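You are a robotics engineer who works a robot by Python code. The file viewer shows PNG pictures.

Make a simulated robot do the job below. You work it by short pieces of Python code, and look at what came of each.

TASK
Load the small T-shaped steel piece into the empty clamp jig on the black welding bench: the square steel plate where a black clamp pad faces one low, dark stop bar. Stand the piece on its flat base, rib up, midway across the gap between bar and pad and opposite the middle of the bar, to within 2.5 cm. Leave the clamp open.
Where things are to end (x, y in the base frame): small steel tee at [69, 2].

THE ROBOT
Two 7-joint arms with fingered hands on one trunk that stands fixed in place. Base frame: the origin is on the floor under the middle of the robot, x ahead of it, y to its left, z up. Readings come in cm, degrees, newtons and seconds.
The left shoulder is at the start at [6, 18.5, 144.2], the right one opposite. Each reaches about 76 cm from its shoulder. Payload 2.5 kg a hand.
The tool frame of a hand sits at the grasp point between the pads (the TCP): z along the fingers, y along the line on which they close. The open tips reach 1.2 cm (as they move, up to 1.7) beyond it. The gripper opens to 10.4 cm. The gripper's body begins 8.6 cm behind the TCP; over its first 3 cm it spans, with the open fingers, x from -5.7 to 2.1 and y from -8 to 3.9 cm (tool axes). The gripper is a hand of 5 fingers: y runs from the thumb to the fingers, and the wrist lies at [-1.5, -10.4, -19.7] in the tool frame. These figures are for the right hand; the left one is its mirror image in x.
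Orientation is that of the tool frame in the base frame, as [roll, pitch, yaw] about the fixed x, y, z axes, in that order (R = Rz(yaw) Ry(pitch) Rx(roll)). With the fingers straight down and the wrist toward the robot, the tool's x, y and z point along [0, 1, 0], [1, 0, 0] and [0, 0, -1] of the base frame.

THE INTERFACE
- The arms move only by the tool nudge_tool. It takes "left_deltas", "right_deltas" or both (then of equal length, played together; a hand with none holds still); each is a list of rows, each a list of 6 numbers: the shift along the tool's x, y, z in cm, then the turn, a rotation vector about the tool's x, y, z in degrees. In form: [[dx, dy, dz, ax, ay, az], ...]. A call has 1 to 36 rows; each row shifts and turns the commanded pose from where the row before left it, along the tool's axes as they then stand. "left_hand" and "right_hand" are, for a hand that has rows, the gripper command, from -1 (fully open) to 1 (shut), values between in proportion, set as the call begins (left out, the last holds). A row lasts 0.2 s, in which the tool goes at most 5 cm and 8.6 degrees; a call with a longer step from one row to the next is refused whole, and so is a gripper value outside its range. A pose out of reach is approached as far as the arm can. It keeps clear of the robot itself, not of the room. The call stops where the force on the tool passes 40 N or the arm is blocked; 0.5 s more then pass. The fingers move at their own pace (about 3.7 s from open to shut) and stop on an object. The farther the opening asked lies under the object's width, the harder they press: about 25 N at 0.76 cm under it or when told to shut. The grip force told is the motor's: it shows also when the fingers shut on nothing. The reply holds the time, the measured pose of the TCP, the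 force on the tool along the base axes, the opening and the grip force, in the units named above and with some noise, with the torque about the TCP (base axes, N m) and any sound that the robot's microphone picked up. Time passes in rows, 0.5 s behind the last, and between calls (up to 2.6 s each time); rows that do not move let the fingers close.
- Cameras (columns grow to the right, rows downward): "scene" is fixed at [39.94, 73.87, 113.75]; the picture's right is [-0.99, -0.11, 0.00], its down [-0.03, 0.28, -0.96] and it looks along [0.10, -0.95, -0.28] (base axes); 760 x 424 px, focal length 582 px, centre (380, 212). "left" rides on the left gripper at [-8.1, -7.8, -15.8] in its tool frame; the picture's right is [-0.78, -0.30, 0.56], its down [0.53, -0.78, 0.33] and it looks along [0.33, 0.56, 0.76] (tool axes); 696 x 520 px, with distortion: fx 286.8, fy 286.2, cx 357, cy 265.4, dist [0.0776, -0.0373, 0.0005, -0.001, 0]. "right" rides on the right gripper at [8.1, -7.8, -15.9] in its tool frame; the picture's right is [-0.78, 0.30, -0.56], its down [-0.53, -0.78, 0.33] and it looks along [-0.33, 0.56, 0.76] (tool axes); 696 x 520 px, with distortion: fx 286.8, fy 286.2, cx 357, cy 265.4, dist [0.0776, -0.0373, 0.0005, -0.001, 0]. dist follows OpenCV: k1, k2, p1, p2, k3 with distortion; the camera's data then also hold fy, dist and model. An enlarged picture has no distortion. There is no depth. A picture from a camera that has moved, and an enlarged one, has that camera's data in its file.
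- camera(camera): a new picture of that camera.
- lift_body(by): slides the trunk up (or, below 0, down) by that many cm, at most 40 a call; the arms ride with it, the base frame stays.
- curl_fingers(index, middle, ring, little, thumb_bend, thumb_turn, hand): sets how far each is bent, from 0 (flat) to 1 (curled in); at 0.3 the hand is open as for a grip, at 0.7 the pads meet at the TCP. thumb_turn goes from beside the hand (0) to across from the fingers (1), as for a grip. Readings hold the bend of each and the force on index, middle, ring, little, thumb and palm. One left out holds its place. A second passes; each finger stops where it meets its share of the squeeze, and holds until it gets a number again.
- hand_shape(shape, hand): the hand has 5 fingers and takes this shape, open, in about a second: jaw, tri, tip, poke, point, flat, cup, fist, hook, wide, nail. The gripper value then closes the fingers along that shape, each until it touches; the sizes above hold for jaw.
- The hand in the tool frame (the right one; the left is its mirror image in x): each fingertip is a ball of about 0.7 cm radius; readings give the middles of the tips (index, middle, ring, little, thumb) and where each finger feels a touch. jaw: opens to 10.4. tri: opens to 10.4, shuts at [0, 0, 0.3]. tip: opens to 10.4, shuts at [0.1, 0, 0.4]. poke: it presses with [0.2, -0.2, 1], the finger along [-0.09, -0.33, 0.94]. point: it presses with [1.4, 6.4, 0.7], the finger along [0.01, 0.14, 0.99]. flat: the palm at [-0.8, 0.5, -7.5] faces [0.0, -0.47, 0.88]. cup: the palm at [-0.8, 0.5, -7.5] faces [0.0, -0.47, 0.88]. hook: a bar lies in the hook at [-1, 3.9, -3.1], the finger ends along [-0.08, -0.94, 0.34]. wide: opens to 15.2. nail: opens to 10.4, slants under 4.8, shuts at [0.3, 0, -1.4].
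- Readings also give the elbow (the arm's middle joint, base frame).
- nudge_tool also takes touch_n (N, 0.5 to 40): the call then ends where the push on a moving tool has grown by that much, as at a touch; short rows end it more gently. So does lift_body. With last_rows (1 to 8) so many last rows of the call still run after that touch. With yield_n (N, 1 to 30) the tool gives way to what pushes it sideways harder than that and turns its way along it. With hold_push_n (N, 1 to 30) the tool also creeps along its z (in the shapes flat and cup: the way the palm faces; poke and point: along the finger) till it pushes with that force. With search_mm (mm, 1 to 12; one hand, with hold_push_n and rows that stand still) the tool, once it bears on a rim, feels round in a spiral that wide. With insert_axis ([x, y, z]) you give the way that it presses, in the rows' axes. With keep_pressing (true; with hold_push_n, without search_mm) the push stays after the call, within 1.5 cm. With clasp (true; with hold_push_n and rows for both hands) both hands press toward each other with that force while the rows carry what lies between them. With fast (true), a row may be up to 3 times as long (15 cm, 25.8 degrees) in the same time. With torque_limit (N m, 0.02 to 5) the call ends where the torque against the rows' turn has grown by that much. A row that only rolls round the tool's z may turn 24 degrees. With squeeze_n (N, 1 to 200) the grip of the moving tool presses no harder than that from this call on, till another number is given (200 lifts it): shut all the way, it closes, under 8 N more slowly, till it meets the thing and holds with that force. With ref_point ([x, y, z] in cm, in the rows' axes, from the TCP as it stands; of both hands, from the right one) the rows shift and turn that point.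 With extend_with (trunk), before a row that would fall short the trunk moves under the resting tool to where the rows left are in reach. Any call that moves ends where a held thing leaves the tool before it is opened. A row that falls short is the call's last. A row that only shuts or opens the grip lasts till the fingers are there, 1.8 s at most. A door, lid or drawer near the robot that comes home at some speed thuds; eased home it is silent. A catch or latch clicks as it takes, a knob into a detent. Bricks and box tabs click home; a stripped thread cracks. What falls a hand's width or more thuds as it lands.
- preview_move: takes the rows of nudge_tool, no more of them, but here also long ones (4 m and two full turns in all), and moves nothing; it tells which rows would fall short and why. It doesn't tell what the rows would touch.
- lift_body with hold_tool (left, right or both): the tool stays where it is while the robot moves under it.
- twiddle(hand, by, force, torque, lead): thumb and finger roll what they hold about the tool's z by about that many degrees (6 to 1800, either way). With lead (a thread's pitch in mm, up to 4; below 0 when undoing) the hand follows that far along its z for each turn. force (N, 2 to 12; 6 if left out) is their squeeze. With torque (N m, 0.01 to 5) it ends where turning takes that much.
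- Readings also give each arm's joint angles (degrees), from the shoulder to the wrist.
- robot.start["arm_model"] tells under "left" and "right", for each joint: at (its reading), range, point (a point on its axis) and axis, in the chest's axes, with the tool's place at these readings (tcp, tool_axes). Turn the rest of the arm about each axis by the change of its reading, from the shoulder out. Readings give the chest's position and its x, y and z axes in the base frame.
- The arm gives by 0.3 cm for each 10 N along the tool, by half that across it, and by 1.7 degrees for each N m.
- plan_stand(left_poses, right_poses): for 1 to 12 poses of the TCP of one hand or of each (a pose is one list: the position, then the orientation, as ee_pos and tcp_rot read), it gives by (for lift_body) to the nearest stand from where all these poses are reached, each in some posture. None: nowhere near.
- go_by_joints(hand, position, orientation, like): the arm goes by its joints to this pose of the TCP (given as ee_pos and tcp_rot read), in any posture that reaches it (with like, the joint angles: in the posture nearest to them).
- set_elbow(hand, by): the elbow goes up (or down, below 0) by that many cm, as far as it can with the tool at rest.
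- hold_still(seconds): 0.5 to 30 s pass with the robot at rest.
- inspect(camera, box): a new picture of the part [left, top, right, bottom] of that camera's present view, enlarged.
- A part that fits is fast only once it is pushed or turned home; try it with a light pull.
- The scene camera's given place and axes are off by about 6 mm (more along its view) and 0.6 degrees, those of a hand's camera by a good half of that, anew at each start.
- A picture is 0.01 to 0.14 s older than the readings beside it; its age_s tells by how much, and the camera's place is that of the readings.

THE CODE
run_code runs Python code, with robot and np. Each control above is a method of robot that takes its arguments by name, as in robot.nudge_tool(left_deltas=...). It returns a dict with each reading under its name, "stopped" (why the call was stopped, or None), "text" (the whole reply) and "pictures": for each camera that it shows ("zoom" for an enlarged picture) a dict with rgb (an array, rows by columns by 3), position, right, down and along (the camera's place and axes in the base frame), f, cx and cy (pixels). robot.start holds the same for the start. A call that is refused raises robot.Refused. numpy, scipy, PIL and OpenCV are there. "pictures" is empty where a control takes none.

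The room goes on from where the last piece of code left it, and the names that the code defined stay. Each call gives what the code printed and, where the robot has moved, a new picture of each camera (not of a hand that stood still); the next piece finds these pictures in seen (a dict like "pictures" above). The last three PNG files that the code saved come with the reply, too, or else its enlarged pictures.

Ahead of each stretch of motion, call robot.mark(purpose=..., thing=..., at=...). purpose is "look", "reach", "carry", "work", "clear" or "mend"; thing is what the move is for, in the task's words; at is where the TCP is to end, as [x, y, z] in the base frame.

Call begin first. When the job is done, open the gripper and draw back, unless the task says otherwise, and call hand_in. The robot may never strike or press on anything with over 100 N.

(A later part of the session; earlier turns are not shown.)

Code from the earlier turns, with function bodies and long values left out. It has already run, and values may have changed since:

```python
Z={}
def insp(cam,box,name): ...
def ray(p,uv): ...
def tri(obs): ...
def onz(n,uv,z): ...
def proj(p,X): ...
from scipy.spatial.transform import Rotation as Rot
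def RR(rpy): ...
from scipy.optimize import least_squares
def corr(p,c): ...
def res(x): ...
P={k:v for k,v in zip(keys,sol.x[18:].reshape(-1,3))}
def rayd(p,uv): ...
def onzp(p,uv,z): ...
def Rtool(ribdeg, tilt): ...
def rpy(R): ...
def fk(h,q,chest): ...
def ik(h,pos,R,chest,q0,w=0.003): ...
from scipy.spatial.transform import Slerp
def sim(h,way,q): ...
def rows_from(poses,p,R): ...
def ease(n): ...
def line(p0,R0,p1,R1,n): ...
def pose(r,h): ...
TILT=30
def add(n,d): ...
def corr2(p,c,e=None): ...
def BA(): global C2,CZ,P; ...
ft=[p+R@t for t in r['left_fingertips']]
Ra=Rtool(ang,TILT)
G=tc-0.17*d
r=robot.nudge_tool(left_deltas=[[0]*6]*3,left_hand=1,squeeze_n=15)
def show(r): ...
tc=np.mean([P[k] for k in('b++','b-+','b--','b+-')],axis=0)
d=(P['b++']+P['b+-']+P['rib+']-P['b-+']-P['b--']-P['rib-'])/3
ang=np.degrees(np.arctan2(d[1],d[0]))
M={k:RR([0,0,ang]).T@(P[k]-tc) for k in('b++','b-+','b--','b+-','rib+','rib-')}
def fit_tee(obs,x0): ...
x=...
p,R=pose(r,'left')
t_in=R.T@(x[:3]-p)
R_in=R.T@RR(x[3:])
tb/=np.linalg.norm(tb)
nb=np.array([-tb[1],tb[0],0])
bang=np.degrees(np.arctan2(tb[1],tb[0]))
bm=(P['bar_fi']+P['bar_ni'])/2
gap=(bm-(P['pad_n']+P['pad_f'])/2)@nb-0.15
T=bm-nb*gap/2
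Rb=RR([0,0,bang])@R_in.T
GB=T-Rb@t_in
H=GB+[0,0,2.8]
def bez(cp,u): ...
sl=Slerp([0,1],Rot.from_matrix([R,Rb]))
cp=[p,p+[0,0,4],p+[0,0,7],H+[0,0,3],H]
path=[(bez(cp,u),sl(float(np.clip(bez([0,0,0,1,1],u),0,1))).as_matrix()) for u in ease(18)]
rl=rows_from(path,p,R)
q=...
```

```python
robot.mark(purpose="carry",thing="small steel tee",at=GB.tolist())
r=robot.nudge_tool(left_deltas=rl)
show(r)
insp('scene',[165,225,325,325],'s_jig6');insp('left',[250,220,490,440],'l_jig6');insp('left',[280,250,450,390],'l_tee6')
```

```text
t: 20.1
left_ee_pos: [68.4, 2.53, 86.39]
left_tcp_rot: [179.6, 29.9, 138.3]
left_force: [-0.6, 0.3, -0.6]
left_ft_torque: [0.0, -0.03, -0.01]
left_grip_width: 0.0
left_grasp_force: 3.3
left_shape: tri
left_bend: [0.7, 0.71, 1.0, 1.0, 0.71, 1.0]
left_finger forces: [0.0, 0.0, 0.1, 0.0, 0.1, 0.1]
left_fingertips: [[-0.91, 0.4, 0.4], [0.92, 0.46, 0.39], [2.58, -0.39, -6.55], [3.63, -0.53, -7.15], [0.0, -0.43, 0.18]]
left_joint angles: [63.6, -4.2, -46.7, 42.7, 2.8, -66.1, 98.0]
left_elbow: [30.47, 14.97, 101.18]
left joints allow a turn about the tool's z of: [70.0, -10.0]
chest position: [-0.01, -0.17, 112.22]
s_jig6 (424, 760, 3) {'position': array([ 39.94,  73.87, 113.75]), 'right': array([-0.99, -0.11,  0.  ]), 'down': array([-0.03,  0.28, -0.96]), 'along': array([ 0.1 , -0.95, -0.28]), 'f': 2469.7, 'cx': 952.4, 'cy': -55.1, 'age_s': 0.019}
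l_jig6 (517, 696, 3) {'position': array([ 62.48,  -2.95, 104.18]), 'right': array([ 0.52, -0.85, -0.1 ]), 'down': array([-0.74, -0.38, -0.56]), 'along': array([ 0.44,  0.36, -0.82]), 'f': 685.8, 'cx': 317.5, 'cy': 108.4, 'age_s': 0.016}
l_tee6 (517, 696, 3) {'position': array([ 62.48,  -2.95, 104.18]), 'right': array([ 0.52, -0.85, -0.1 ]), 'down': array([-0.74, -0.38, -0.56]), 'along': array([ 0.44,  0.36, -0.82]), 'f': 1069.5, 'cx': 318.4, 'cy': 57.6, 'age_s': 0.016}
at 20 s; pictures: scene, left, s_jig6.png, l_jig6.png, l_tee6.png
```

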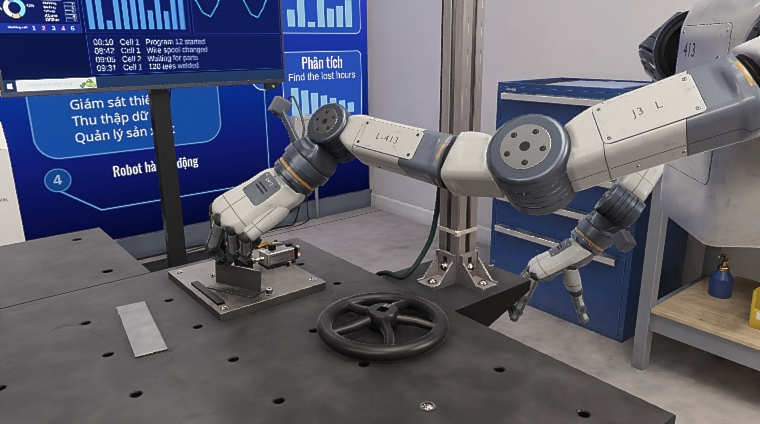

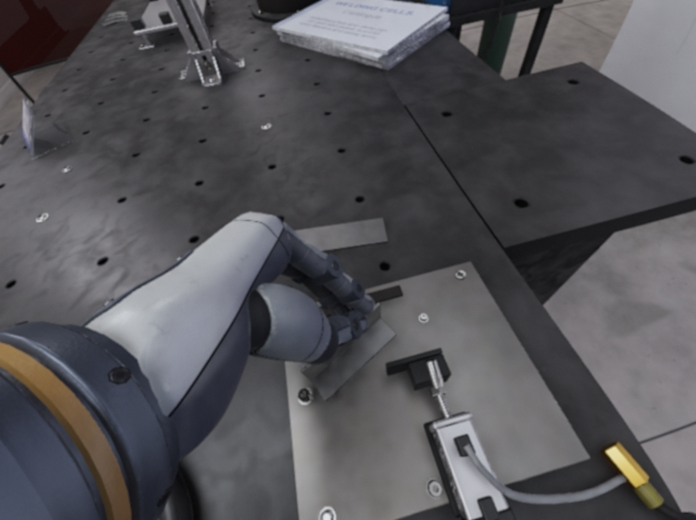

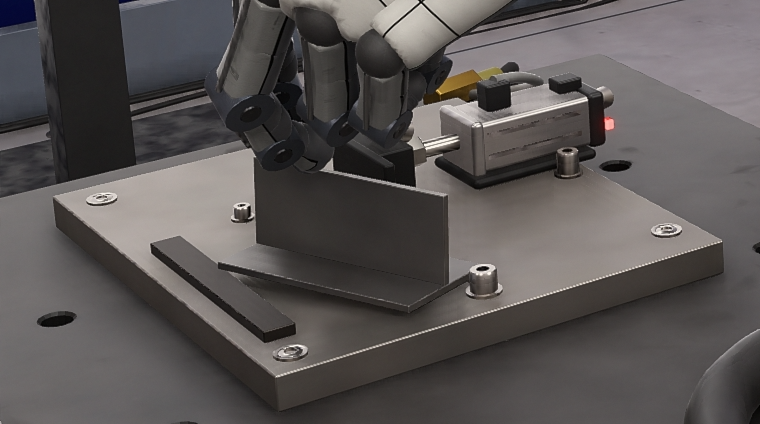

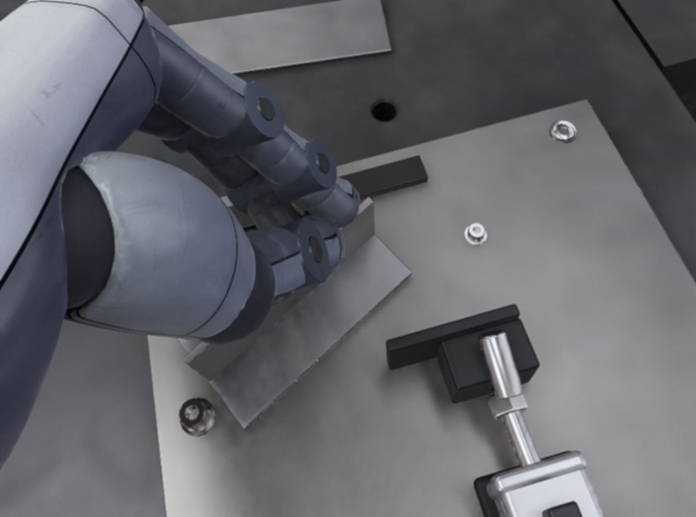

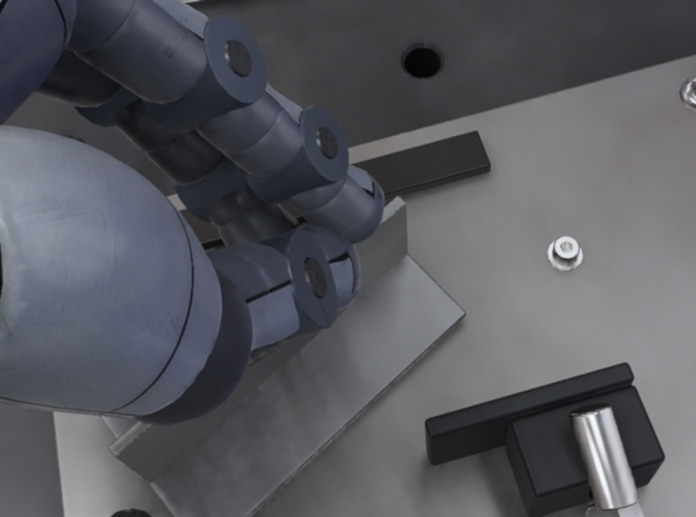

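```python
print(r['stopped'])
insp('scene',[200,250,280,305],'s_tee7')
insp('left',[290,295,410,410],'l_tee7')
add('l_jig6',{'C':(587,99),'scrC':(563,131),'bolt1':(194,413),'bolt2':(476,231),'bar_fo':(420,155),'bar_fi':(428,177),'h9':(384,110)})
BA()
```

```text
None
s_tee7 (424, 760, 3) {'position': array([ 39.94,  73.87, 113.75]), 'right': array([-0.99, -0.11,  0.  ]), 'down': array([-0.03,  0.28, -0.96]), 'along': array([ 0.1 , -0.95, -0.28]), 'f': 4490.3, 'cx': 1459.3, 'cy': -292.9, 'age_s': 0.019}
l_tee7 (517, 696, 3) {'position': array([ 62.48,  -2.95, 104.18]), 'right': array([ 0.52, -0.85, -0.1 ]), 'down': array([-0.74, -0.38, -0.56]), 'along': array([ 0.44,  0.36, -0.82]), 'f': 1314.3, 'cx': 379.5, 'cy': -135.3, 'age_s': 0.016}
[[ 0.2   0.22 -0.28  0.35 -0.09  0.65]
 [ 0.37  0.04 -0.89 -0.04  0.22  0.22]
 [ 0.33 -0.08 -0.08 -0.01 -0.22 -0.14]] 35.10055454201803
rib+ [61.62 20.45 83.33] [0.06 0.06 0.08]
rib- [54.29 21.62 83.36] [0.05 0.06 0.08]
b++ [61.94 22.42 80.33] [0.06 0.06 0.09]
b-+ [54.6  23.57 80.3 ] [0.05 0.06 0.09]
b-- [53.98 19.67 80.33] [0.05 0.06 0.09]
b+- [61.32 18.5  80.32] [0.06 0.06 0.09]
A [67.06 10.24 81.28] [0.08 0.07 0.09]
B [55.89 -0.93 81.27] [0.08 0.09 0.09]
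C [80.19 -2.82 81.29] [0.12 0.1  0.1 ]
D [ 69.02 -13.98  81.28] [0.13 0.12 0.1 ]
bolt1 [62.64  3.9  82.11] [0.07 0.08 0.09]
bolt2 [72.64 -1.3  81.82] [0.1  0.09 0.1 ]
bolt3 [62.59 -6.36 82.2 ] [0.1 0.1 0.1]
bar_no [68.19  8.17 81.67] [0.08 0.08 0.09]
bar_ni [67.48  7.48 81.69] [0.08 0.08 0.1 ]
bar_fo [74.56  1.83 81.69] [0.1  0.08 0.1 ]
bar_fi [73.82  1.14 81.72] [0.1  0.08 0.1 ]
pad_n [67.13 -0.73 83.64] [0.17 0.15 0.17]
pad_f [69.98 -3.6  83.64] [0.2  0.21 0.21]
pad_nb [67.16 -0.74 81.44] [0.17 0.15 0.17]
at 20 s; pictures: s_tee7.png, l_tee7.png
```

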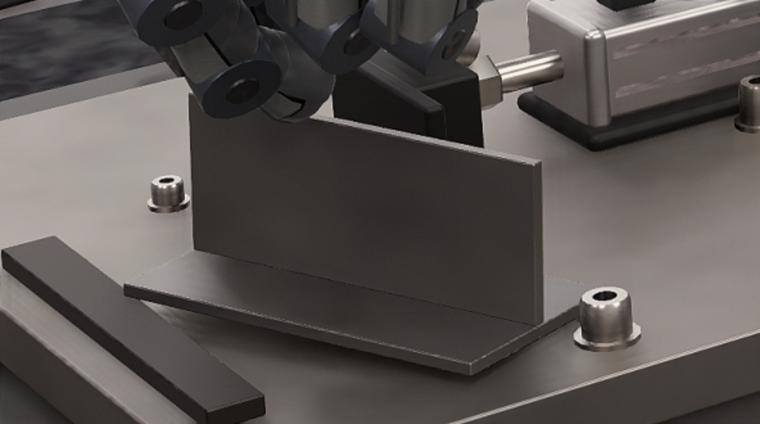

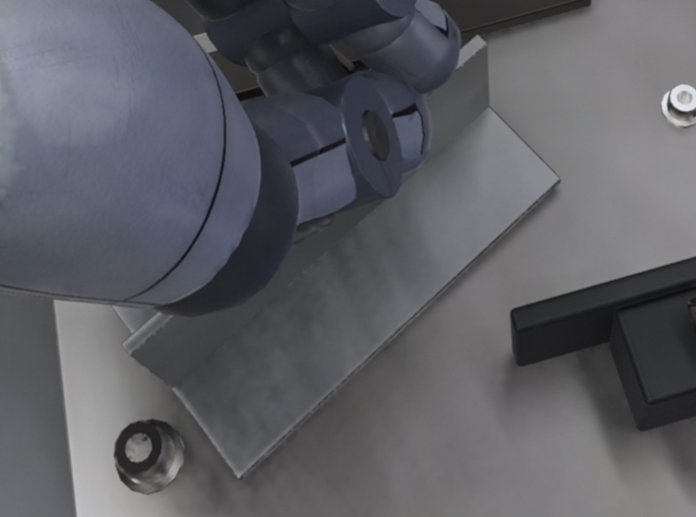

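```python
def camlike(n,ref):
    q=dict(Z[n])
    for a in('position','right','down','along'): q[a]=CZ[ref][a]
    return q
x7=fit_tee([(camlike('s_tee7','s_tee'),{'rib-':(538,161),'b++':(124,285),'b-+':(470,364)}),(camlike('l_tee7','l_jig6'),{'rib+':(482,39),'rib-':(127,350),'b+-':(560,179),'b--':(239,476)})],np.r_[67,3,81.5,0,0,-20])
for k in M: print(k,x7[:3]+RR(x7[3:])@M[k])
print((x7[:3]-T)@tb,(x7[:3]-T)@nb)
```

```text
fit [ 67.29   3.06  81.74   3.59  -1.45 -18.19] [-0.3 -0.1 -0.1 -0.4  0.5  0.2  0.2  1.4 -0.4 -0.9 -0.7 -0.7  0.8  0.4]
b++ [71.42  3.78 81.96]
b-+ [64.37  6.09 81.75]
b-- [63.15  2.35 81.53]
b+- [70.2   0.02 81.71]
rib+ [70.67  1.74 84.83]
rib- [63.62  4.07 84.67]
-1.4871673938247019 -0.30952216803063937
at 20 s; pictures: none, as the robot has not moved
```

```python
print(robot.camera(camera='scene')['text'])
p,R=pose(r,'left');ch=np.array(r['chest position'])
post=np.array([37.45,-6.95])
def postd(pts):
    a,b=pts[3,:2],pts[5,:2];u=np.clip((post-a)@(b-a)/((b-a)@(b-a)),0,1);return np.linalg.norm(a+u*(b-a)-post)
G2=x7[:3]+RR(x7[3:])@[-0.2,0.08,2.03]
print(G2)
for a_,t_ in((-20,35),(-22,35),(-24,33),(-26,32),(-28,30)):
    R2=Rtool(a_,t_)
    q,e=ik('left',G2,R2,ch,np.array(r['left_joint angles']));pts=fk('left',q,ch)[2]
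    print(a_,t_,q,round(e,2),pts[3],pts[5],round(postd(pts),1))
    print(robot.preview_move(left_deltas=rows_from([(G2+[0,0,2.6],R2),(G2,R2)],p,R))['text'])
```

```text
taken
[67.03  3.1  83.76]
-20 35 [ 62.37 -11.19 -49.95  33.79  -8.95 -72.73 125.59] 0.0 [ 29.79  11.59 101.21] [51.68 -2.42 99.05] 11.5
every row is in reach
left fingertips at the last pose, as now bent (base frame): [[68.1, 3.0, 84.0], [66.7, 3.6, 83.0], [61.4, 4.6, 87.8], [60.2, 4.9, 87.5], [67.0, 2.6, 83.7]]
-22 35 [ 61.08  -9.53 -49.55  37.26  -8.8  -72.58 123.47] 0.0 [ 29.71  12.36 100.6 ] [51.49 -1.89 99.05] 11.9
every row is in reach
left fingertips at the last pose, as now bent (base frame): [[68.1, 3.0, 84.0], [66.8, 3.6, 83.0], [61.5, 4.8, 87.8], [60.3, 5.1, 87.5], [67.0, 2.6, 83.7]]
-24 33 [ 61.8   -9.37 -49.18  36.75  -7.08 -72.23 119.87] 0.0 [ 29.87  12.44 100.9 ] [51.82 -1.56 99.48] 12.3
every row is in reach
left fingertips at the last pose, as now bent (base frame): [[68.1, 2.9, 84.0], [66.7, 3.6, 83.0], [61.7, 4.9, 88.0], [60.5, 5.3, 87.8], [67.0, 2.6, 83.6]]
-26 32 [ 61.67  -8.6  -48.88  37.83  -6.02 -71.88 117.06] 0.0 [ 29.92  12.8  100.82] [51.92 -1.15 99.69] 12.6
every row is in reach
left fingertips at the last pose, as now bent (base frame): [[68.1, 2.9, 84.0], [66.8, 3.7, 83.0], [61.8, 5.1, 88.1], [60.6, 5.5, 87.9], [67.0, 2.6, 83.6]]
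-28 30 [ 62.58  -8.66 -48.62  36.74  -4.32 -71.45 113.53] 0.0 [ 30.1   12.78 101.21] [ 52.28  -0.88 100.09] 12.9
every row is in reach
left fingertips at the last pose, as now bent (base frame): [[68.1, 2.9, 83.9], [66.8, 3.7, 83.0], [62.0, 5.2, 88.3], [60.8, 5.7, 88.1], [66.9, 2.6, 83.6]]
at 20 s; pictures: scene
```

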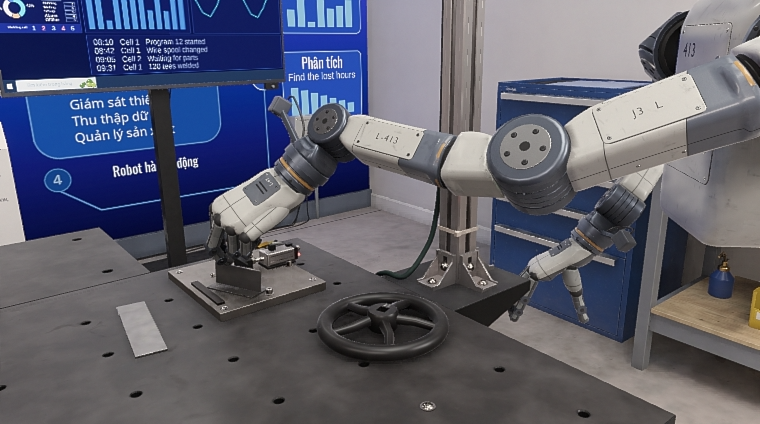

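```python
R2=Rtool(-21,34)
sl=Slerp([0,1],Rot.from_matrix([R,R2]))
A2=np.r_[G2[:2],86.4]
path=[]
for u,dz in zip([.08,.28,.52,.76,.92,1,1,1,1,1],[.1,.2,.2,.1,-.1,-.6,-1.2,-1.9,-2.4,G2[2]-86.4]):
    path.append((p*(1-u)+A2*u+[0,0,dz],sl(u).as_matrix()))
robot.mark(purpose="mend",thing="small steel tee",at=G2.tolist())
r=robot.nudge_tool(left_deltas=rows_from(path,p,R),left_hand=0.6,touch_n=8)
show(r)
insp('scene',[200,250,280,305],'s_tee8');insp('left',[270,250,450,390],'l_tee8')
```

```text
t: 22.7
left_ee_pos: [67.08, 2.91, 83.87]
left_tcp_rot: [-179.9, 34.2, 159.3]
left_force: [0.1, 0.6, -0.3]
left_ft_torque: [0.03, 0.02, 0.0]
left_grip_width: 1.96
left_grasp_force: 0.1
left_shape: tri
left_bend: [0.62, 0.62, 0.95, 0.96, 0.62, 1.0]
left_finger forces: [0.0, 0.1, 0.1, 0.1, 0.0, 0.0]
left_fingertips: [[-0.91, 1.77, 0.39], [0.85, 1.74, 0.39], [2.47, -0.73, -5.59], [3.61, -0.73, -6.2], [-0.05, -1.83, 0.3]]
left_joint angles: [70.3, -8.4, -76.9, 32.1, 17.4, -71.4, 133.0]
left_elbow: [30.83, 12.35, 103.82]
left joints allow a turn about the tool's z of: [150.0, 0.0]
chest position: [0.09, -0.08, 112.23]
s_tee8 (424, 760, 3) {'position': array([ 39.94,  73.87, 113.75]), 'right': array([-0.99, -0.11,  0.  ]), 'down': array([-0.03,  0.28, -0.96]), 'along': array([ 0.1 , -0.95, -0.28]), 'f': 4490.3, 'cx': 1459.3, 'cy': -292.9, 'age_s': 0.039}
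l_tee8 (517, 696, 3) {'position': array([ 62.21,  -3.64, 101.52]), 'right': array([ 0.79, -0.62, -0.03]), 'down': array([-0.52, -0.64, -0.57]), 'along': array([ 0.34,  0.46, -0.82]), 'f': 1069.5, 'cx': 336.6, 'cy': 57.6, 'age_s': 0.035}
at 23 s; pictures: scene, left, s_tee8.png, l_tee8.png
```

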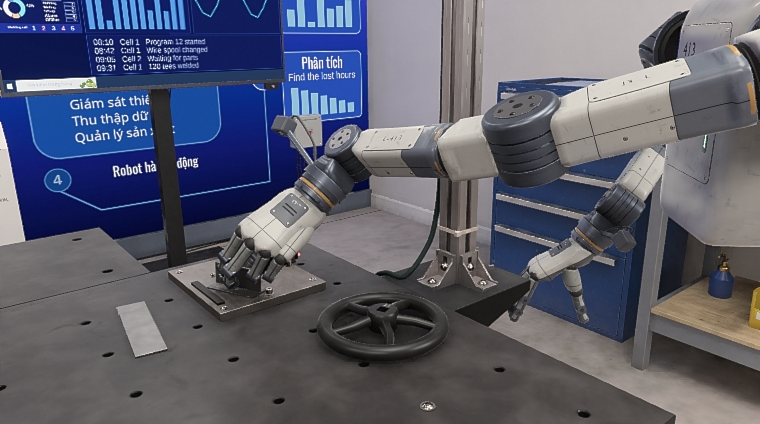

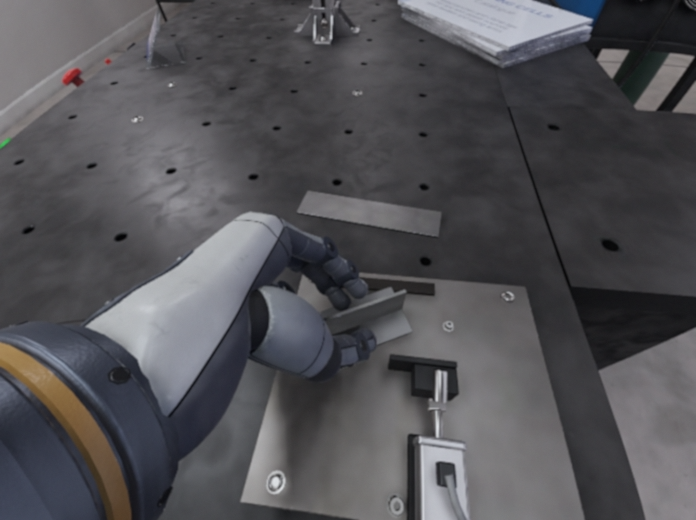

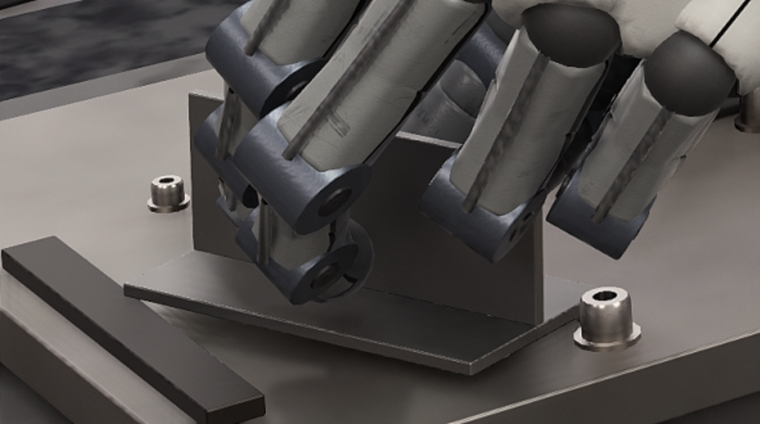

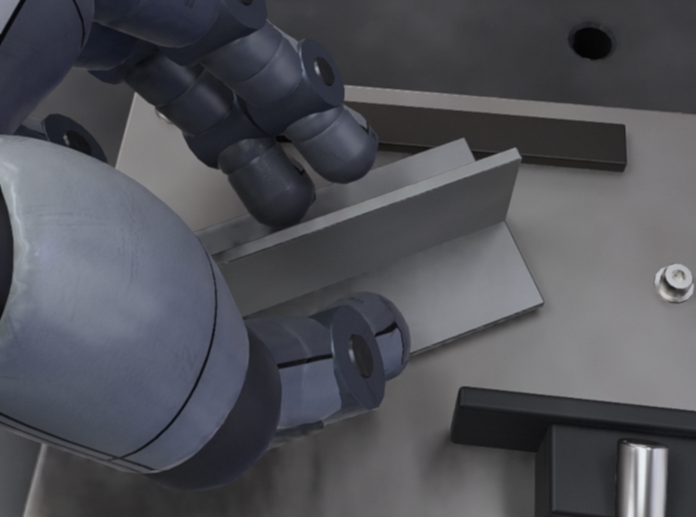

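```python
p,R=pose(r,'left')
r=robot.nudge_tool(left_deltas=rows_from([(p+[0,0.1,-0.12],R)],p,R)+[[0]*6]*6,left_hand=1,squeeze_n=20)
show(r)
insp('scene',[200,250,280,305],'s_tee9');insp('left',[270,250,450,390],'l_tee9')
```

```text
t: 24.6
left_ee_pos: [67.05, 3.04, 83.66]
left_tcp_rot: [-179.9, 34.1, 159.2]
left_force: [-0.1, 0.4, 0.3]
left_mean force: [-0.12, 0.14, -0.04]
left_ft_torque: [0.0, 0.01, 0.01]
left_grip_width: 0.0
left_grasp_force: 19.9
left_shape: tri
left_bend: [0.7, 0.7, 1.0, 1.0, 0.7, 1.0]
left_finger forces: [10.8, 10.2, 0.0, 0.0, 21.0, 0.1]
left_fingertips: [[-1.11, 0.31, 0.35], [0.91, 0.45, 0.5], [2.4, -0.78, -6.25], [3.62, -0.75, -6.8], [-0.04, -0.61, 0.34]]
left_touch: [[-1.08, -0.07, 0.51], [0.9, 0.05, 0.43], -, -, [-0.08, -0.29, 0.23]]
left_joint angles: [70.2, -8.2, -76.8, 32.2, 17.3, -71.4, 133.0]
left_elbow: [31.23, 12.76, 103.66]
left joints allow a turn about the tool's z of: [140.0, -10.0]
chest position: [0.1, -0.08, 112.23]
s_tee9 (424, 760, 3) {'position': array([ 39.94,  73.87, 113.75]), 'right': array([-0.99, -0.11,  0.  ]), 'down': array([-0.03,  0.28, -0.96]), 'along': array([ 0.1 , -0.95, -0.28]), 'f': 4490.3, 'cx': 1459.3, 'cy': -292.9, 'age_s': 0.031}
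l_tee9 (517, 696, 3) {'position': array([ 62.32,  -3.54, 101.37]), 'right': array([ 0.79, -0.62, -0.02]), 'down': array([-0.52, -0.64, -0.57]), 'along': array([ 0.34,  0.47, -0.82]), 'f': 1069.5, 'cx': 336.6, 'cy': 57.6, 'age_s': 0.028}
at 25 s; pictures: scene, left, s_tee9.png, l_tee9.png
```

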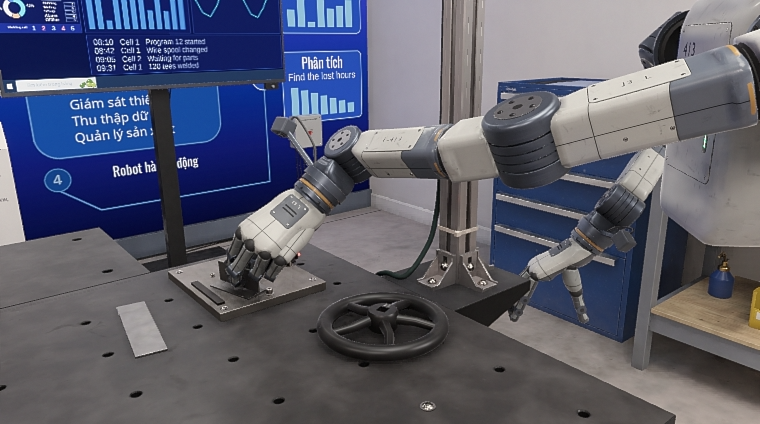

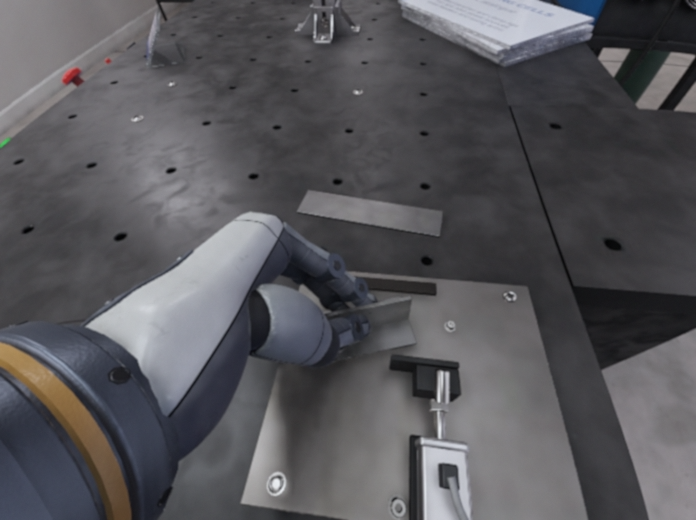

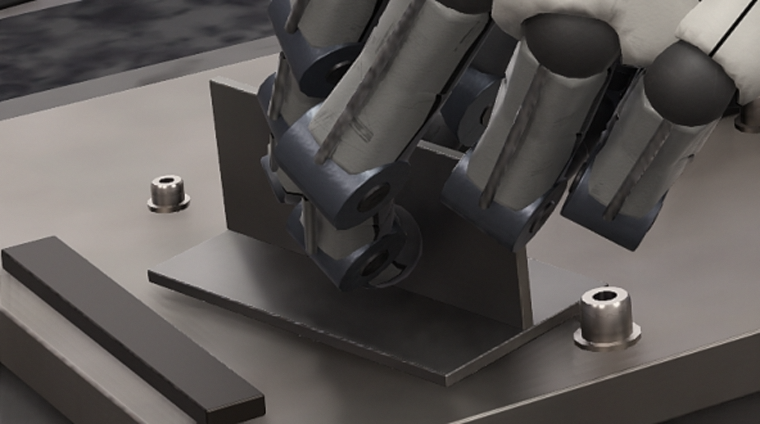

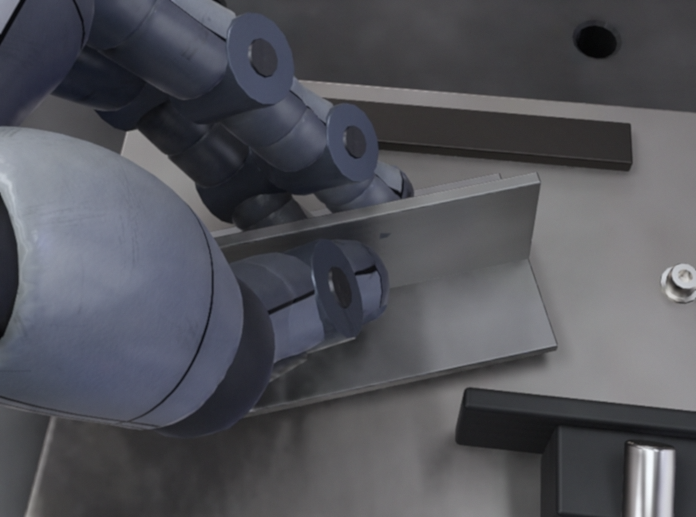

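```python
add('l_tee9',{'bar_fo':(631,123),'bar_fi':(632,162),'h9':(597,39),'bolt2':(684,277)})
add('l_tee8',{'bar_fo':(626,124),'bar_fi':(627,163),'h9':(591,41),'bolt2':(678,277)})
BA()
x9=fit_tee([(camlike('s_tee9','s_tee'),{'rib+':(213,79),'b++':(148,270),'b-+':(446,376)}),(CZ['l_tee9'],{'rib+':(539,177),'b+-':(557,346),'b++':(500,174)})],x7)
for k in M: print(k,x9[:3]+RR(x9[3:])@M[k])
print((x9[:3]-T)@tb,(x9[:3]-T)@nb)
```

```text
[[ 0.23  0.23 -0.33  0.36 -0.12  0.65]
 [ 0.36  0.04 -0.91 -0.04  0.26  0.19]
 [ 0.36 -0.05 -0.1  -0.02 -0.21 -0.16]] 39.22411252582063
rib+ [61.64 20.44 83.3 ] [0.06 0.06 0.08]
rib- [54.3  21.61 83.33] [0.05 0.06 0.08]
b++ [61.96 22.41 80.3 ] [0.06 0.06 0.09]
b-+ [54.61 23.56 80.27] [0.05 0.06 0.09]
b-- [53.99 19.65 80.3 ] [0.05 0.06 0.08]
b+- [61.35 18.49 80.29] [0.06 0.06 0.09]
A [67.09 10.22 81.25] [0.07 0.07 0.09]
B [55.91 -0.98 81.24] [0.08 0.08 0.09]
C [80.25 -2.87 81.26] [0.11 0.09 0.09]
D [ 69.08 -14.05  81.25] [0.12 0.11 0.09]
bolt1 [62.67  3.86 82.08] [0.07 0.07 0.09]
bolt2 [72.7  -1.37 81.75] [0.09 0.08 0.1 ]
bolt3 [62.63 -6.41 82.17] [0.09 0.09 0.1 ]
bar_no [68.23  8.14 81.64] [0.08 0.07 0.09]
bar_ni [67.51  7.45 81.66] [0.08 0.07 0.1 ]
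bar_fo [74.62  1.8  81.67] [0.09 0.07 0.09]
bar_fi [73.88  1.1  81.69] [0.09 0.07 0.09]
pad_n [67.17 -0.78 83.61] [0.17 0.15 0.17]
pad_f [70.03 -3.64 83.61] [0.2  0.21 0.21]
pad_nb [67.2  -0.78 81.4 ] [0.17 0.15 0.17]
fit [ 67.26   2.62  81.74  -3.78  -1.67 -27.31] [ 1.3 -0.3  0.8  1.  -0.7 -0.2  0.1 -0.4  1.1 -0.8 -0.3 -0.1]
b++ [71.46  2.68 81.73]
b-+ [64.86  6.07 81.49]
b-- [63.05  2.57 81.78]
b+- [69.65 -0.84 81.98]
rib+ [70.55  1.13 84.85]
rib- [63.96  4.54 84.66]
-1.1973970375237388 -0.6444828637903857
at 25 s; pictures: none, as the robot has not moved
```

```python
bm=(P['bar_fi']+P['bar_ni'])/2
gap=(bm-(P['pad_n']+P['pad_f'])/2)@nb-0.15
T=bm-nb*gap/2;T[2]=P['A'][2]+0.2
p,R=pose(r,'left')
t_in=R.T@(x9[:3]-p);R_in=R.T@RR(x9[3:]*[.7,.7,1]+[0,0,1])
Rb=RR([0,0,bang])@R_in.T;GB=T-Rb@t_in
print(T,GB,rpy(Rb))
path=line(p,R,GB+[0,0,.4],Rb,6)
path=[(a+[0,0,dz],b) for (a,b),dz in zip(path,[.12,.2,.22,.18,.08,0])]
rl=rows_from(path,p,R)
pv=robot.preview_move(left_deltas=rl)['text'];print(pv)
assert 'every row' in pv
robot.mark(purpose="mend",thing="small steel tee",at=GB.tolist())
r=robot.nudge_tool(left_deltas=rl,squeeze_n=8,touch_n=8)
show(r)
insp('scene',[195,250,275,305],'s_tee10');insp('left',[270,250,450,390],'l_tee10')
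```

```text
[68.61  2.18 81.45] [68.51  2.55 83.38] [176.82  33.15 138.85]
every row is in reach
left fingertips at the last pose, as now bent (base frame): [[69.6, 2.1, 84.1], [68.5, 3.3, 82.9], [63.7, 5.4, 87.7], [62.8, 6.2, 87.5], [68.2, 1.9, 83.5]]
t: 26.2
left_ee_pos: [68.42, 2.55, 83.86]
left_tcp_rot: [177.0, 33.1, 138.9]
left_force: [-0.1, 0.6, -2.0]
left_ft_torque: [0.0, 0.01, -0.02]
left_grip_width: 0.0
left_grasp_force: 8.3
left_shape: tri
left_bend: [0.7, 0.7, 1.0, 1.0, 0.7, 1.0]
left_finger forces: [4.7, 4.9, 0.0, 0.0, 9.4, 0.0]
left_fingertips: [[-0.75, 0.42, 0.39], [0.94, 0.34, 0.51], [2.44, -0.36, -6.62], [3.64, -0.58, -6.93], [-0.06, -0.76, 0.27]]
left_touch: [[-0.74, 0.02, 0.32], [0.83, -0.13, 0.39], -, -, [-0.05, -0.33, 0.39]]
left_joint angles: [71.2, 1.3, -82.4, 42.7, 23.3, -59.5, 120.5]
left_elbow: [31.9, 16.84, 103.59]
left joints allow a turn about the tool's z of: [100.0, -20.0]
chest position: [0.09, -0.03, 112.26]
s_tee10 (424, 760, 3) {'position': array([ 39.94,  73.87, 113.75]), 'right': array([-0.99, -0.11,  0.  ]), 'down': array([-0.03,  0.28, -0.96]), 'along': array([ 0.1 , -0.95, -0.28]), 'f': 4490.3, 'cx': 1497.8, 'cy': -292.9, 'age_s': 0.024}
l_tee10 (517, 696, 3) {'position': array([ 61.6 ,  -2.95, 101.13]), 'right': array([ 0.55, -0.83, -0.06]), 'down': array([-0.68, -0.41, -0.6 ]), 'along': array([ 0.48,  0.37, -0.79]), 'f': 1069.5, 'cx': 336.6, 'cy': 57.6, 'age_s': 0.021}
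at 26 s; pictures: scene, left, s_tee10.png, l_tee10.png
```

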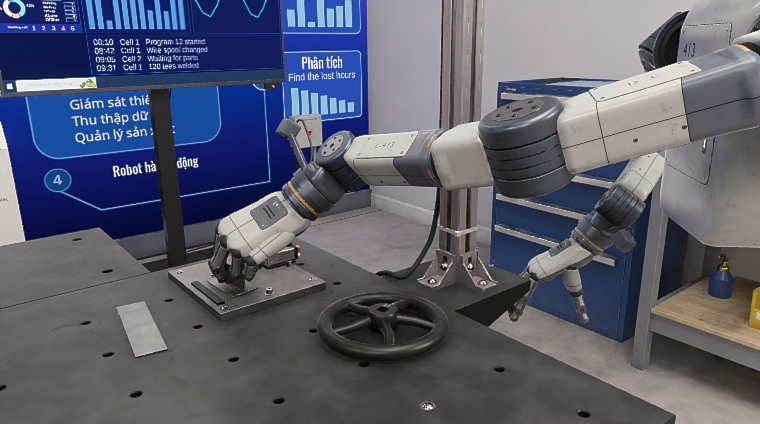

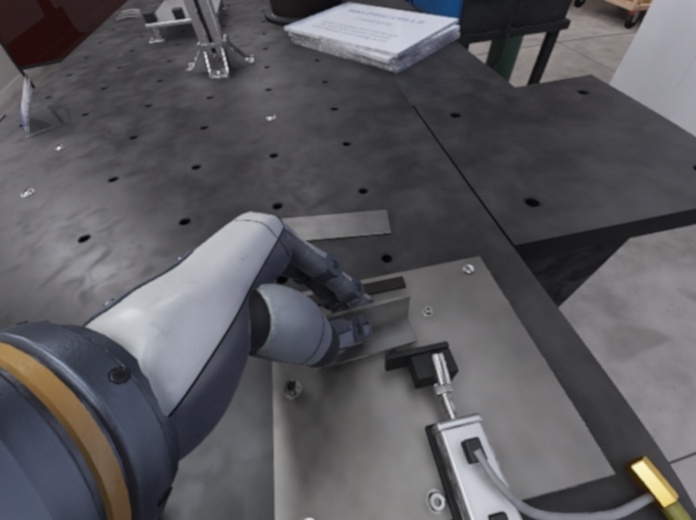

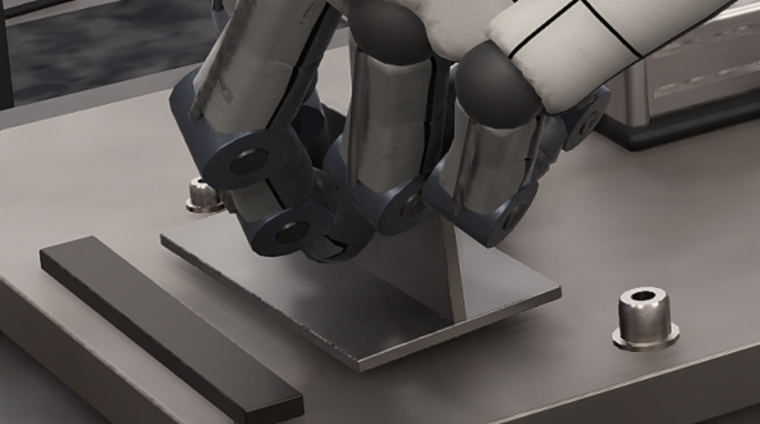

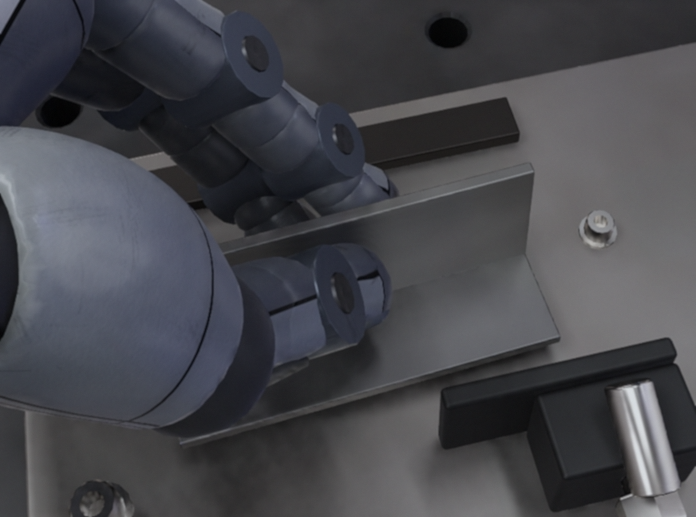

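```python
add('l_tee10',{'bar_fo':(507,97),'bar_fi':(519,132),'h9':(448,31),'bolt2':(600,221)})
BA()
x10=fit_tee([(camlike('s_tee10','s_tee'),{'b++':(160,234),'b-+':(359,362),'b--':(561,286)}),(CZ['l_tee10'],{'rib+':(532,167),'b+-':(559,337),'b--':(182,442)})],x9)
bm=(P['bar_fi']+P['bar_ni'])/2
gap=(bm-(P['pad_n']+P['pad_f'])/2)@nb-0.15
T=bm-nb*gap/2;T[2]=P['A'][2]+0.2
print(T,(x10[:3]-T)@tb,(x10[:3]-T)@nb)
p,R=pose(r,'left')
t_in=R.T@(x10[:3]-p);R_in=R.T@RR(x10[3:])
Rb=RR([0,0,bang])@R_in.T;GB=T-Rb@t_in
print(GB,rpy(Rb))
assert np.linalg.norm(GB-p)<1.2 and np.degrees(Rot.from_matrix(Rb@R.T).magnitude())<7
rl=rows_from(line(p,R,GB+[0,0,-.08],Rb,5),p,R)+[[0]*6]*2
robot.mark(purpose="carry",thing="small steel tee",at=GB.tolist())
r=robot.nudge_tool(left_deltas=rl,touch_n=3)
show(r)
insp('scene',[195,250,275,305],'s_tee11');insp('left',[270,250,450,390],'l_tee11')
```

```text
[[ 0.23  0.23 -0.35  0.36 -0.11  0.65]
 [ 0.36  0.05 -0.93 -0.03  0.26  0.19]
 [ 0.37 -0.03 -0.12 -0.02 -0.21 -0.16]] 41.020116802731465
rib+ [61.65 20.43 83.29] [0.06 0.06 0.08]
rib- [54.3  21.6  83.32] [0.05 0.06 0.08]
b++ [61.97 22.4  80.28] [0.06 0.06 0.09]
b-+ [54.61 23.56 80.26] [0.05 0.06 0.09]
b-- [53.99 19.64 80.28] [0.05 0.06 0.08]
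b+- [61.35 18.47 80.27] [0.06 0.06 0.09]
A [67.1  10.2  81.23] [0.07 0.07 0.09]
B [55.91 -1.   81.23] [0.08 0.08 0.09]
C [80.27 -2.89 81.25] [0.11 0.08 0.09]
D [ 69.08 -14.08  81.24] [0.12 0.1  0.09]
bolt1 [62.68  3.84 82.07] [0.07 0.07 0.09]
bolt2 [72.72 -1.39 81.75] [0.09 0.07 0.1 ]
bolt3 [62.64 -6.44 82.16] [0.09 0.09 0.1 ]
bar_no [68.24  8.12 81.63] [0.08 0.07 0.09]
bar_ni [67.52  7.43 81.65] [0.08 0.07 0.1 ]
bar_fo [74.63  1.77 81.66] [0.09 0.07 0.09]
bar_fi [73.89  1.08 81.69] [0.09 0.07 0.09]
pad_n [67.18 -0.8  83.6 ] [0.17 0.14 0.17]
pad_f [70.04 -3.67 83.6 ] [0.2  0.21 0.21]
pad_nb [67.21 -0.81 81.39] [0.17 0.15 0.17]
fit [ 68.5    2.15  81.82  -2.96  -0.43 -41.93] [ 0.5  0.3 -0.6 -0.3 -1.3 -0.4 -0.8  0.7  0.6 -0.7 -0.3  1.5]
[68.62  2.16 81.43] -0.0820355785963367 -0.0846870863554446
[68.49  2.47 83.48] [173.48  32.67 134.05]
t: 28.2
left_ee_pos: [68.58, 2.64, 83.48]
left_tcp_rot: [173.4, 32.6, 134.1]
left_force: [-1.2, -0.3, 1.7]
left_mean force: [-0.53, -0.14, 1.48]
left_ft_torque: [-0.02, 0.0, 0.03]
left_grip_width: 0.0
left_grasp_force: 8.0
left_shape: tri
left_bend: [0.68, 0.71, 1.0, 1.0, 0.7, 1.0]
left_finger forces: [5.0, 4.2, 0.1, 0.0, 9.4, 0.0]
left_fingertips: [[-0.91, 0.48, 0.48], [0.89, 0.37, 0.42], [2.44, -0.36, -6.62], [3.64, -0.58, -6.93], [-0.04, -0.83, 0.31]]
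left_touch: [[-0.97, -0.05, 0.49], [0.88, -0.17, 0.39], -, -, [-0.01, -0.25, 0.41]]
left_joint angles: [70.6, 2.2, -83.9, 44.0, 20.9, -57.7, 120.2]
left_elbow: [31.75, 17.35, 103.47]
left joints allow a turn about the tool's z of: [100.0, -20.0]
chest position: [0.07, -0.04, 112.26]
stopped in row 7 (left hand): the force on the tool changed by as much as was asked; the commanded pose now lies on the row's line, as far along as the tool got
s_tee11 (424, 760, 3) {'position': array([ 39.94,  73.87, 113.75]), 'right': array([-0.99, -0.11,  0.  ]), 'down': array([-0.03,  0.28, -0.96]), 'along': array([ 0.1 , -0.95, -0.28]), 'f': 4490.3, 'cx': 1497.8, 'cy': -292.9, 'age_s': 0.046}
l_tee11 (517, 696, 3) {'position': array([ 60.89,  -3.31, 100.32]), 'right': array([ 0.51, -0.86, -0.07]), 'down': array([-0.68, -0.35, -0.64]), 'along': array([ 0.52,  0.38, -0.76]), 'f': 1069.5, 'cx': 336.6, 'cy': 57.6, 'age_s': 0.043}
at 28 s; pictures: scene, left, s_tee11.png, l_tee11.png
```

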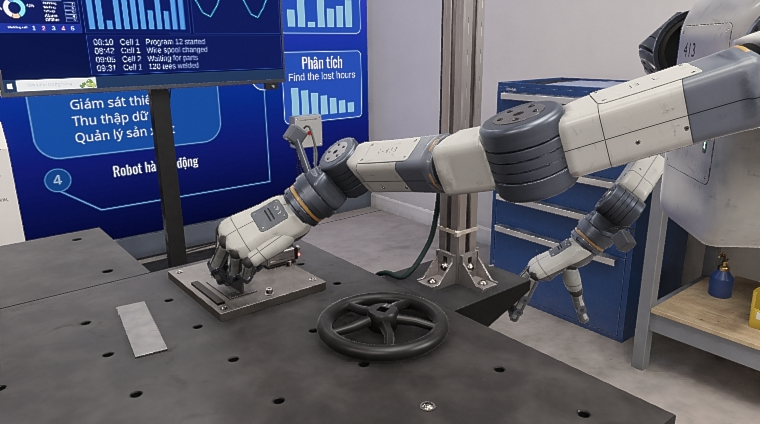

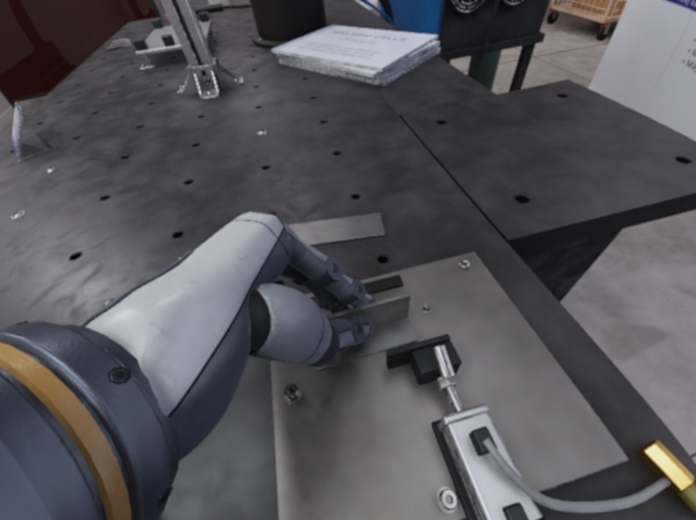

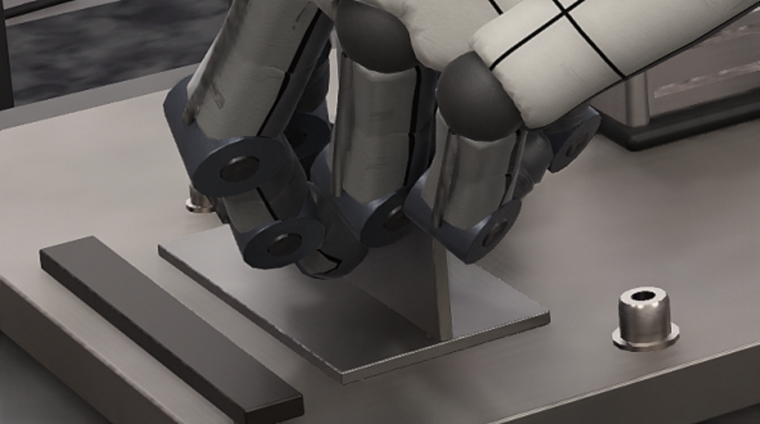

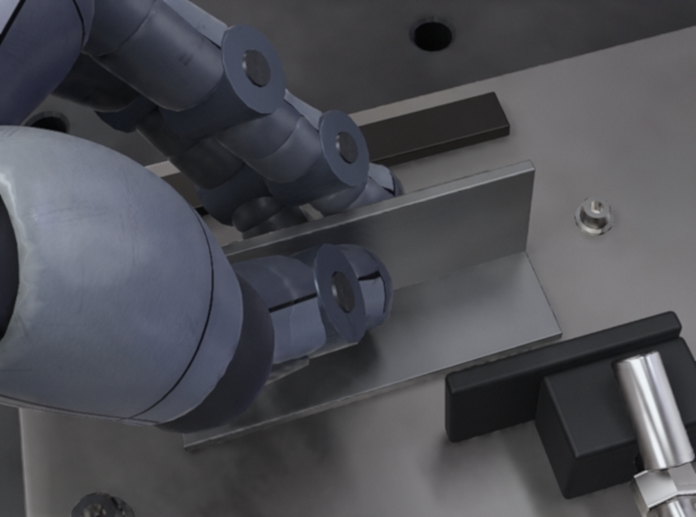

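```python
p,R=pose(r,'left')
E=np.array([60,12,97.])
robot.mark(purpose="clear",thing="small steel tee",at=E.tolist())
r=robot.nudge_tool(left_deltas=[[0]*6]*2,left_hand=0.68)
show(r)
assert r['left_grip_width']>1.2 and max(r['left_finger forces'])<0.6
p,R=pose(r,'left')
cp=[p,p+[0,0,5],p+[0,0,9],E]
rl=rows_from([(bez(cp,u),R) for u in ease(11)],p,R)
r=robot.nudge_tool(left_deltas=rl[:5]+rl[5:],left_hand=0.6)
show(r)
insp('scene',[195,250,275,305],'s_tee12')
pl_=robot.camera(camera='left')['pictures']['left'];c=proj(corr2(pl_,C2[1]),T);print(c)
insp('left',[int(c[0]-85),int(c[1]-65),int(c[0]+85),min(519,int(c[1]+65))],'l_tee12')
```

```text
t: 29.7
left_ee_pos: [68.59, 2.6, 83.46]
left_tcp_rot: [173.4, 32.7, 134.0]
left_force: [0.1, 0.3, -0.2]
left_mean force: [-0.15, 0.25, 0.38]
left_ft_torque: [-0.01, -0.01, 0.01]
left_grip_width: 1.76
left_grasp_force: 0.1
left_shape: tri
left_bend: [0.63, 0.63, 0.95, 0.98, 0.63, 1.0]
left_finger forces: [0.0, 0.0, 0.0, 0.0, 0.1, 0.1]
left_fingertips: [[-0.89, 1.67, 0.4], [0.91, 1.6, 0.4], [2.51, -0.64, -5.6], [3.74, -0.77, -6.43], [0.05, -1.58, 0.33]]
left_joint angles: [70.6, 2.1, -83.9, 43.9, 20.9, -57.6, 120.1]
left_elbow: [31.75, 17.35, 103.47]
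left joints allow a turn about the tool's z of: [100.0, -20.0]
chest position: [0.08, -0.04, 112.26]
t: 32.3
left_ee_pos: [59.82, 11.84, 97.09]
left_tcp_rot: [173.3, 32.8, 133.9]
left_force: [-1.3, -0.6, -0.6]
left_ft_torque: [0.0, 0.02, 0.0]
left_grip_width: 2.02
left_grasp_force: 0.0
left_shape: tri
left_bend: [0.62, 0.62, 0.95, 0.96, 0.62, 1.0]
left_finger forces: [0.0, 0.0, 0.0, 0.0, 0.1, 0.0]
left_fingertips: [[-0.93, 1.7, 0.43], [0.93, 1.77, 0.35], [2.56, -0.64, -5.52], [3.76, -0.8, -6.2], [0.09, -1.75, 0.32]]
left_joint angles: [78.4, 35.7, -75.5, 98.2, 31.2, -83.9, 116.8]
left_elbow: [28.53, 32.92, 108.02]
left joints allow a turn about the tool's z of: [80.0, -110.0]
chest position: [-0.03, -0.05, 112.16]
s_tee12 (424, 760, 3) {'position': array([ 39.94,  73.87, 113.75]), 'right': array([-0.99, -0.11,  0.  ]), 'down': array([-0.03,  0.28, -0.96]), 'along': array([ 0.1 , -0.95, -0.28]), 'f': 4490.3, 'cx': 1497.8, 'cy': -292.9, 'age_s': 0.029}
[476.7  359.94]
l_tee12 (517, 696, 3) {'position': array([ 52.09,   6.16, 113.87]), 'right': array([ 0.51, -0.86, -0.07]), 'down': array([-0.68, -0.35, -0.64]), 'along': array([ 0.53,  0.38, -0.76]), 'f': 1160.5, 'cx': -121.5, 'cy': -112.7, 'age_s': 0.026}
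at 32 s; pictures: scene, left, s_tee12.png, l_tee12.png
```

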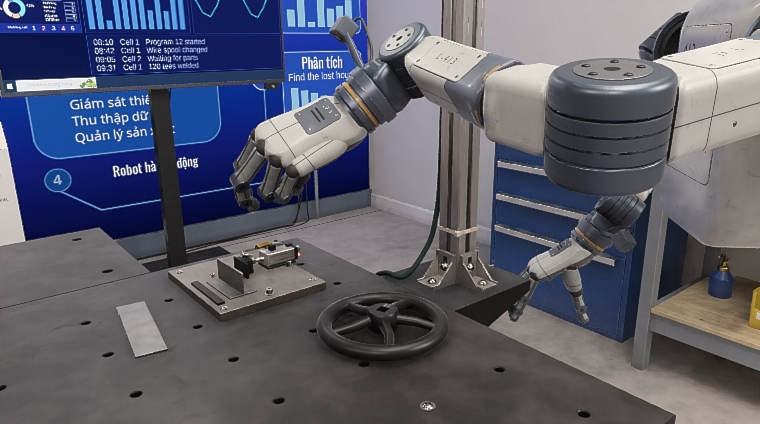

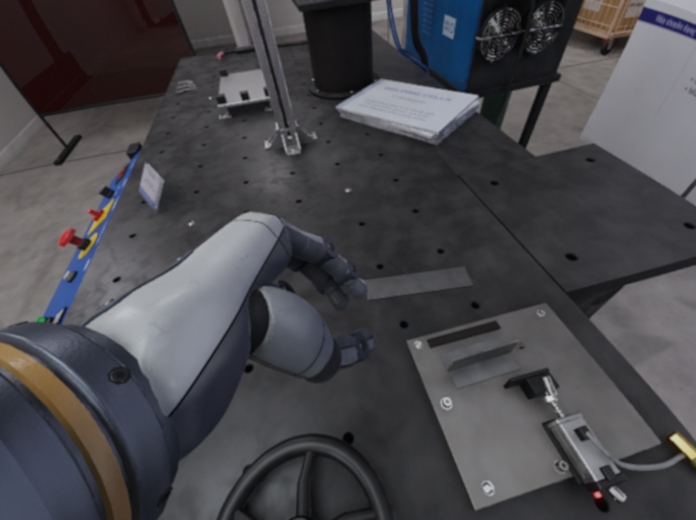

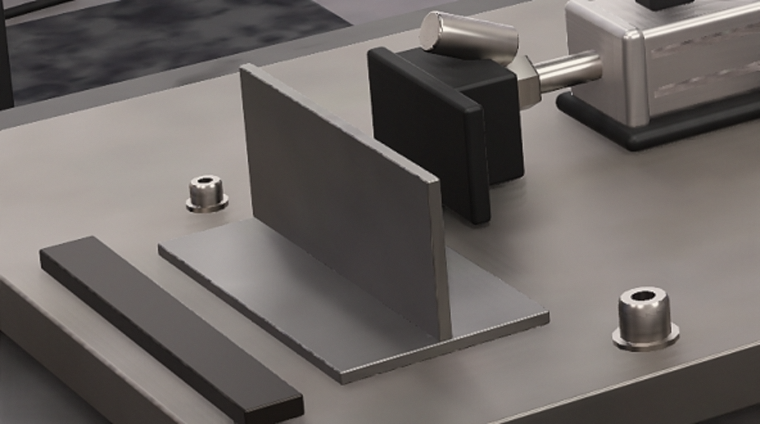

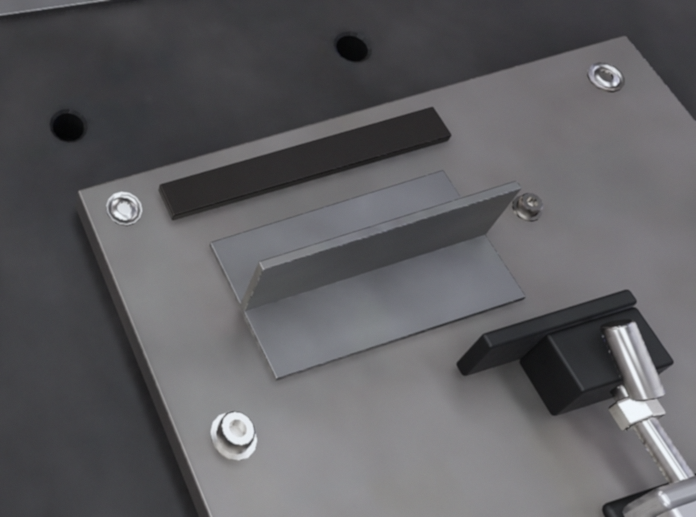

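```python
x12=fit_tee([(camlike('s_tee12','s_tee'),{'b++':(158,245),'b-+':(343,374),'b--':(550,312),'rib+':(245,66),'rib-':(434,181)}),(corr2(Z['l_tee12'],C2[1]),{'rib+':(519,184),'rib-':(261,265),'b+-':(525,297),'b--':(277,378),'b++':(443,170),'b-+':(210,243)})],x10)
print('along',(x12[:3]-T)@tb,'across',(x12[:3]-T)@nb,'dz',x12[2]-T[2],'yaw',x12[5]-bang)
```

```text
fit [ 68.65   2.15  81.47  -0.07  -0.24 -43.87] [ 0.6 -0.6 -0.8  1.1 -1.3 -0.8  1.  -0.2 -0.3 -0.6 -1.8  0.7  1.   0.6
 -0.3 -0.7  0.8  0.2 -1.5  0.4  1.   0.7]
along 0.03346556481597522 across 0.020439184734472267 dz 0.038361933784742064 yaw 1.0056449391745446
at 32 s; pictures: none, as the robot has not moved
```

Request:
hand_in()

```text
Handed in.
```

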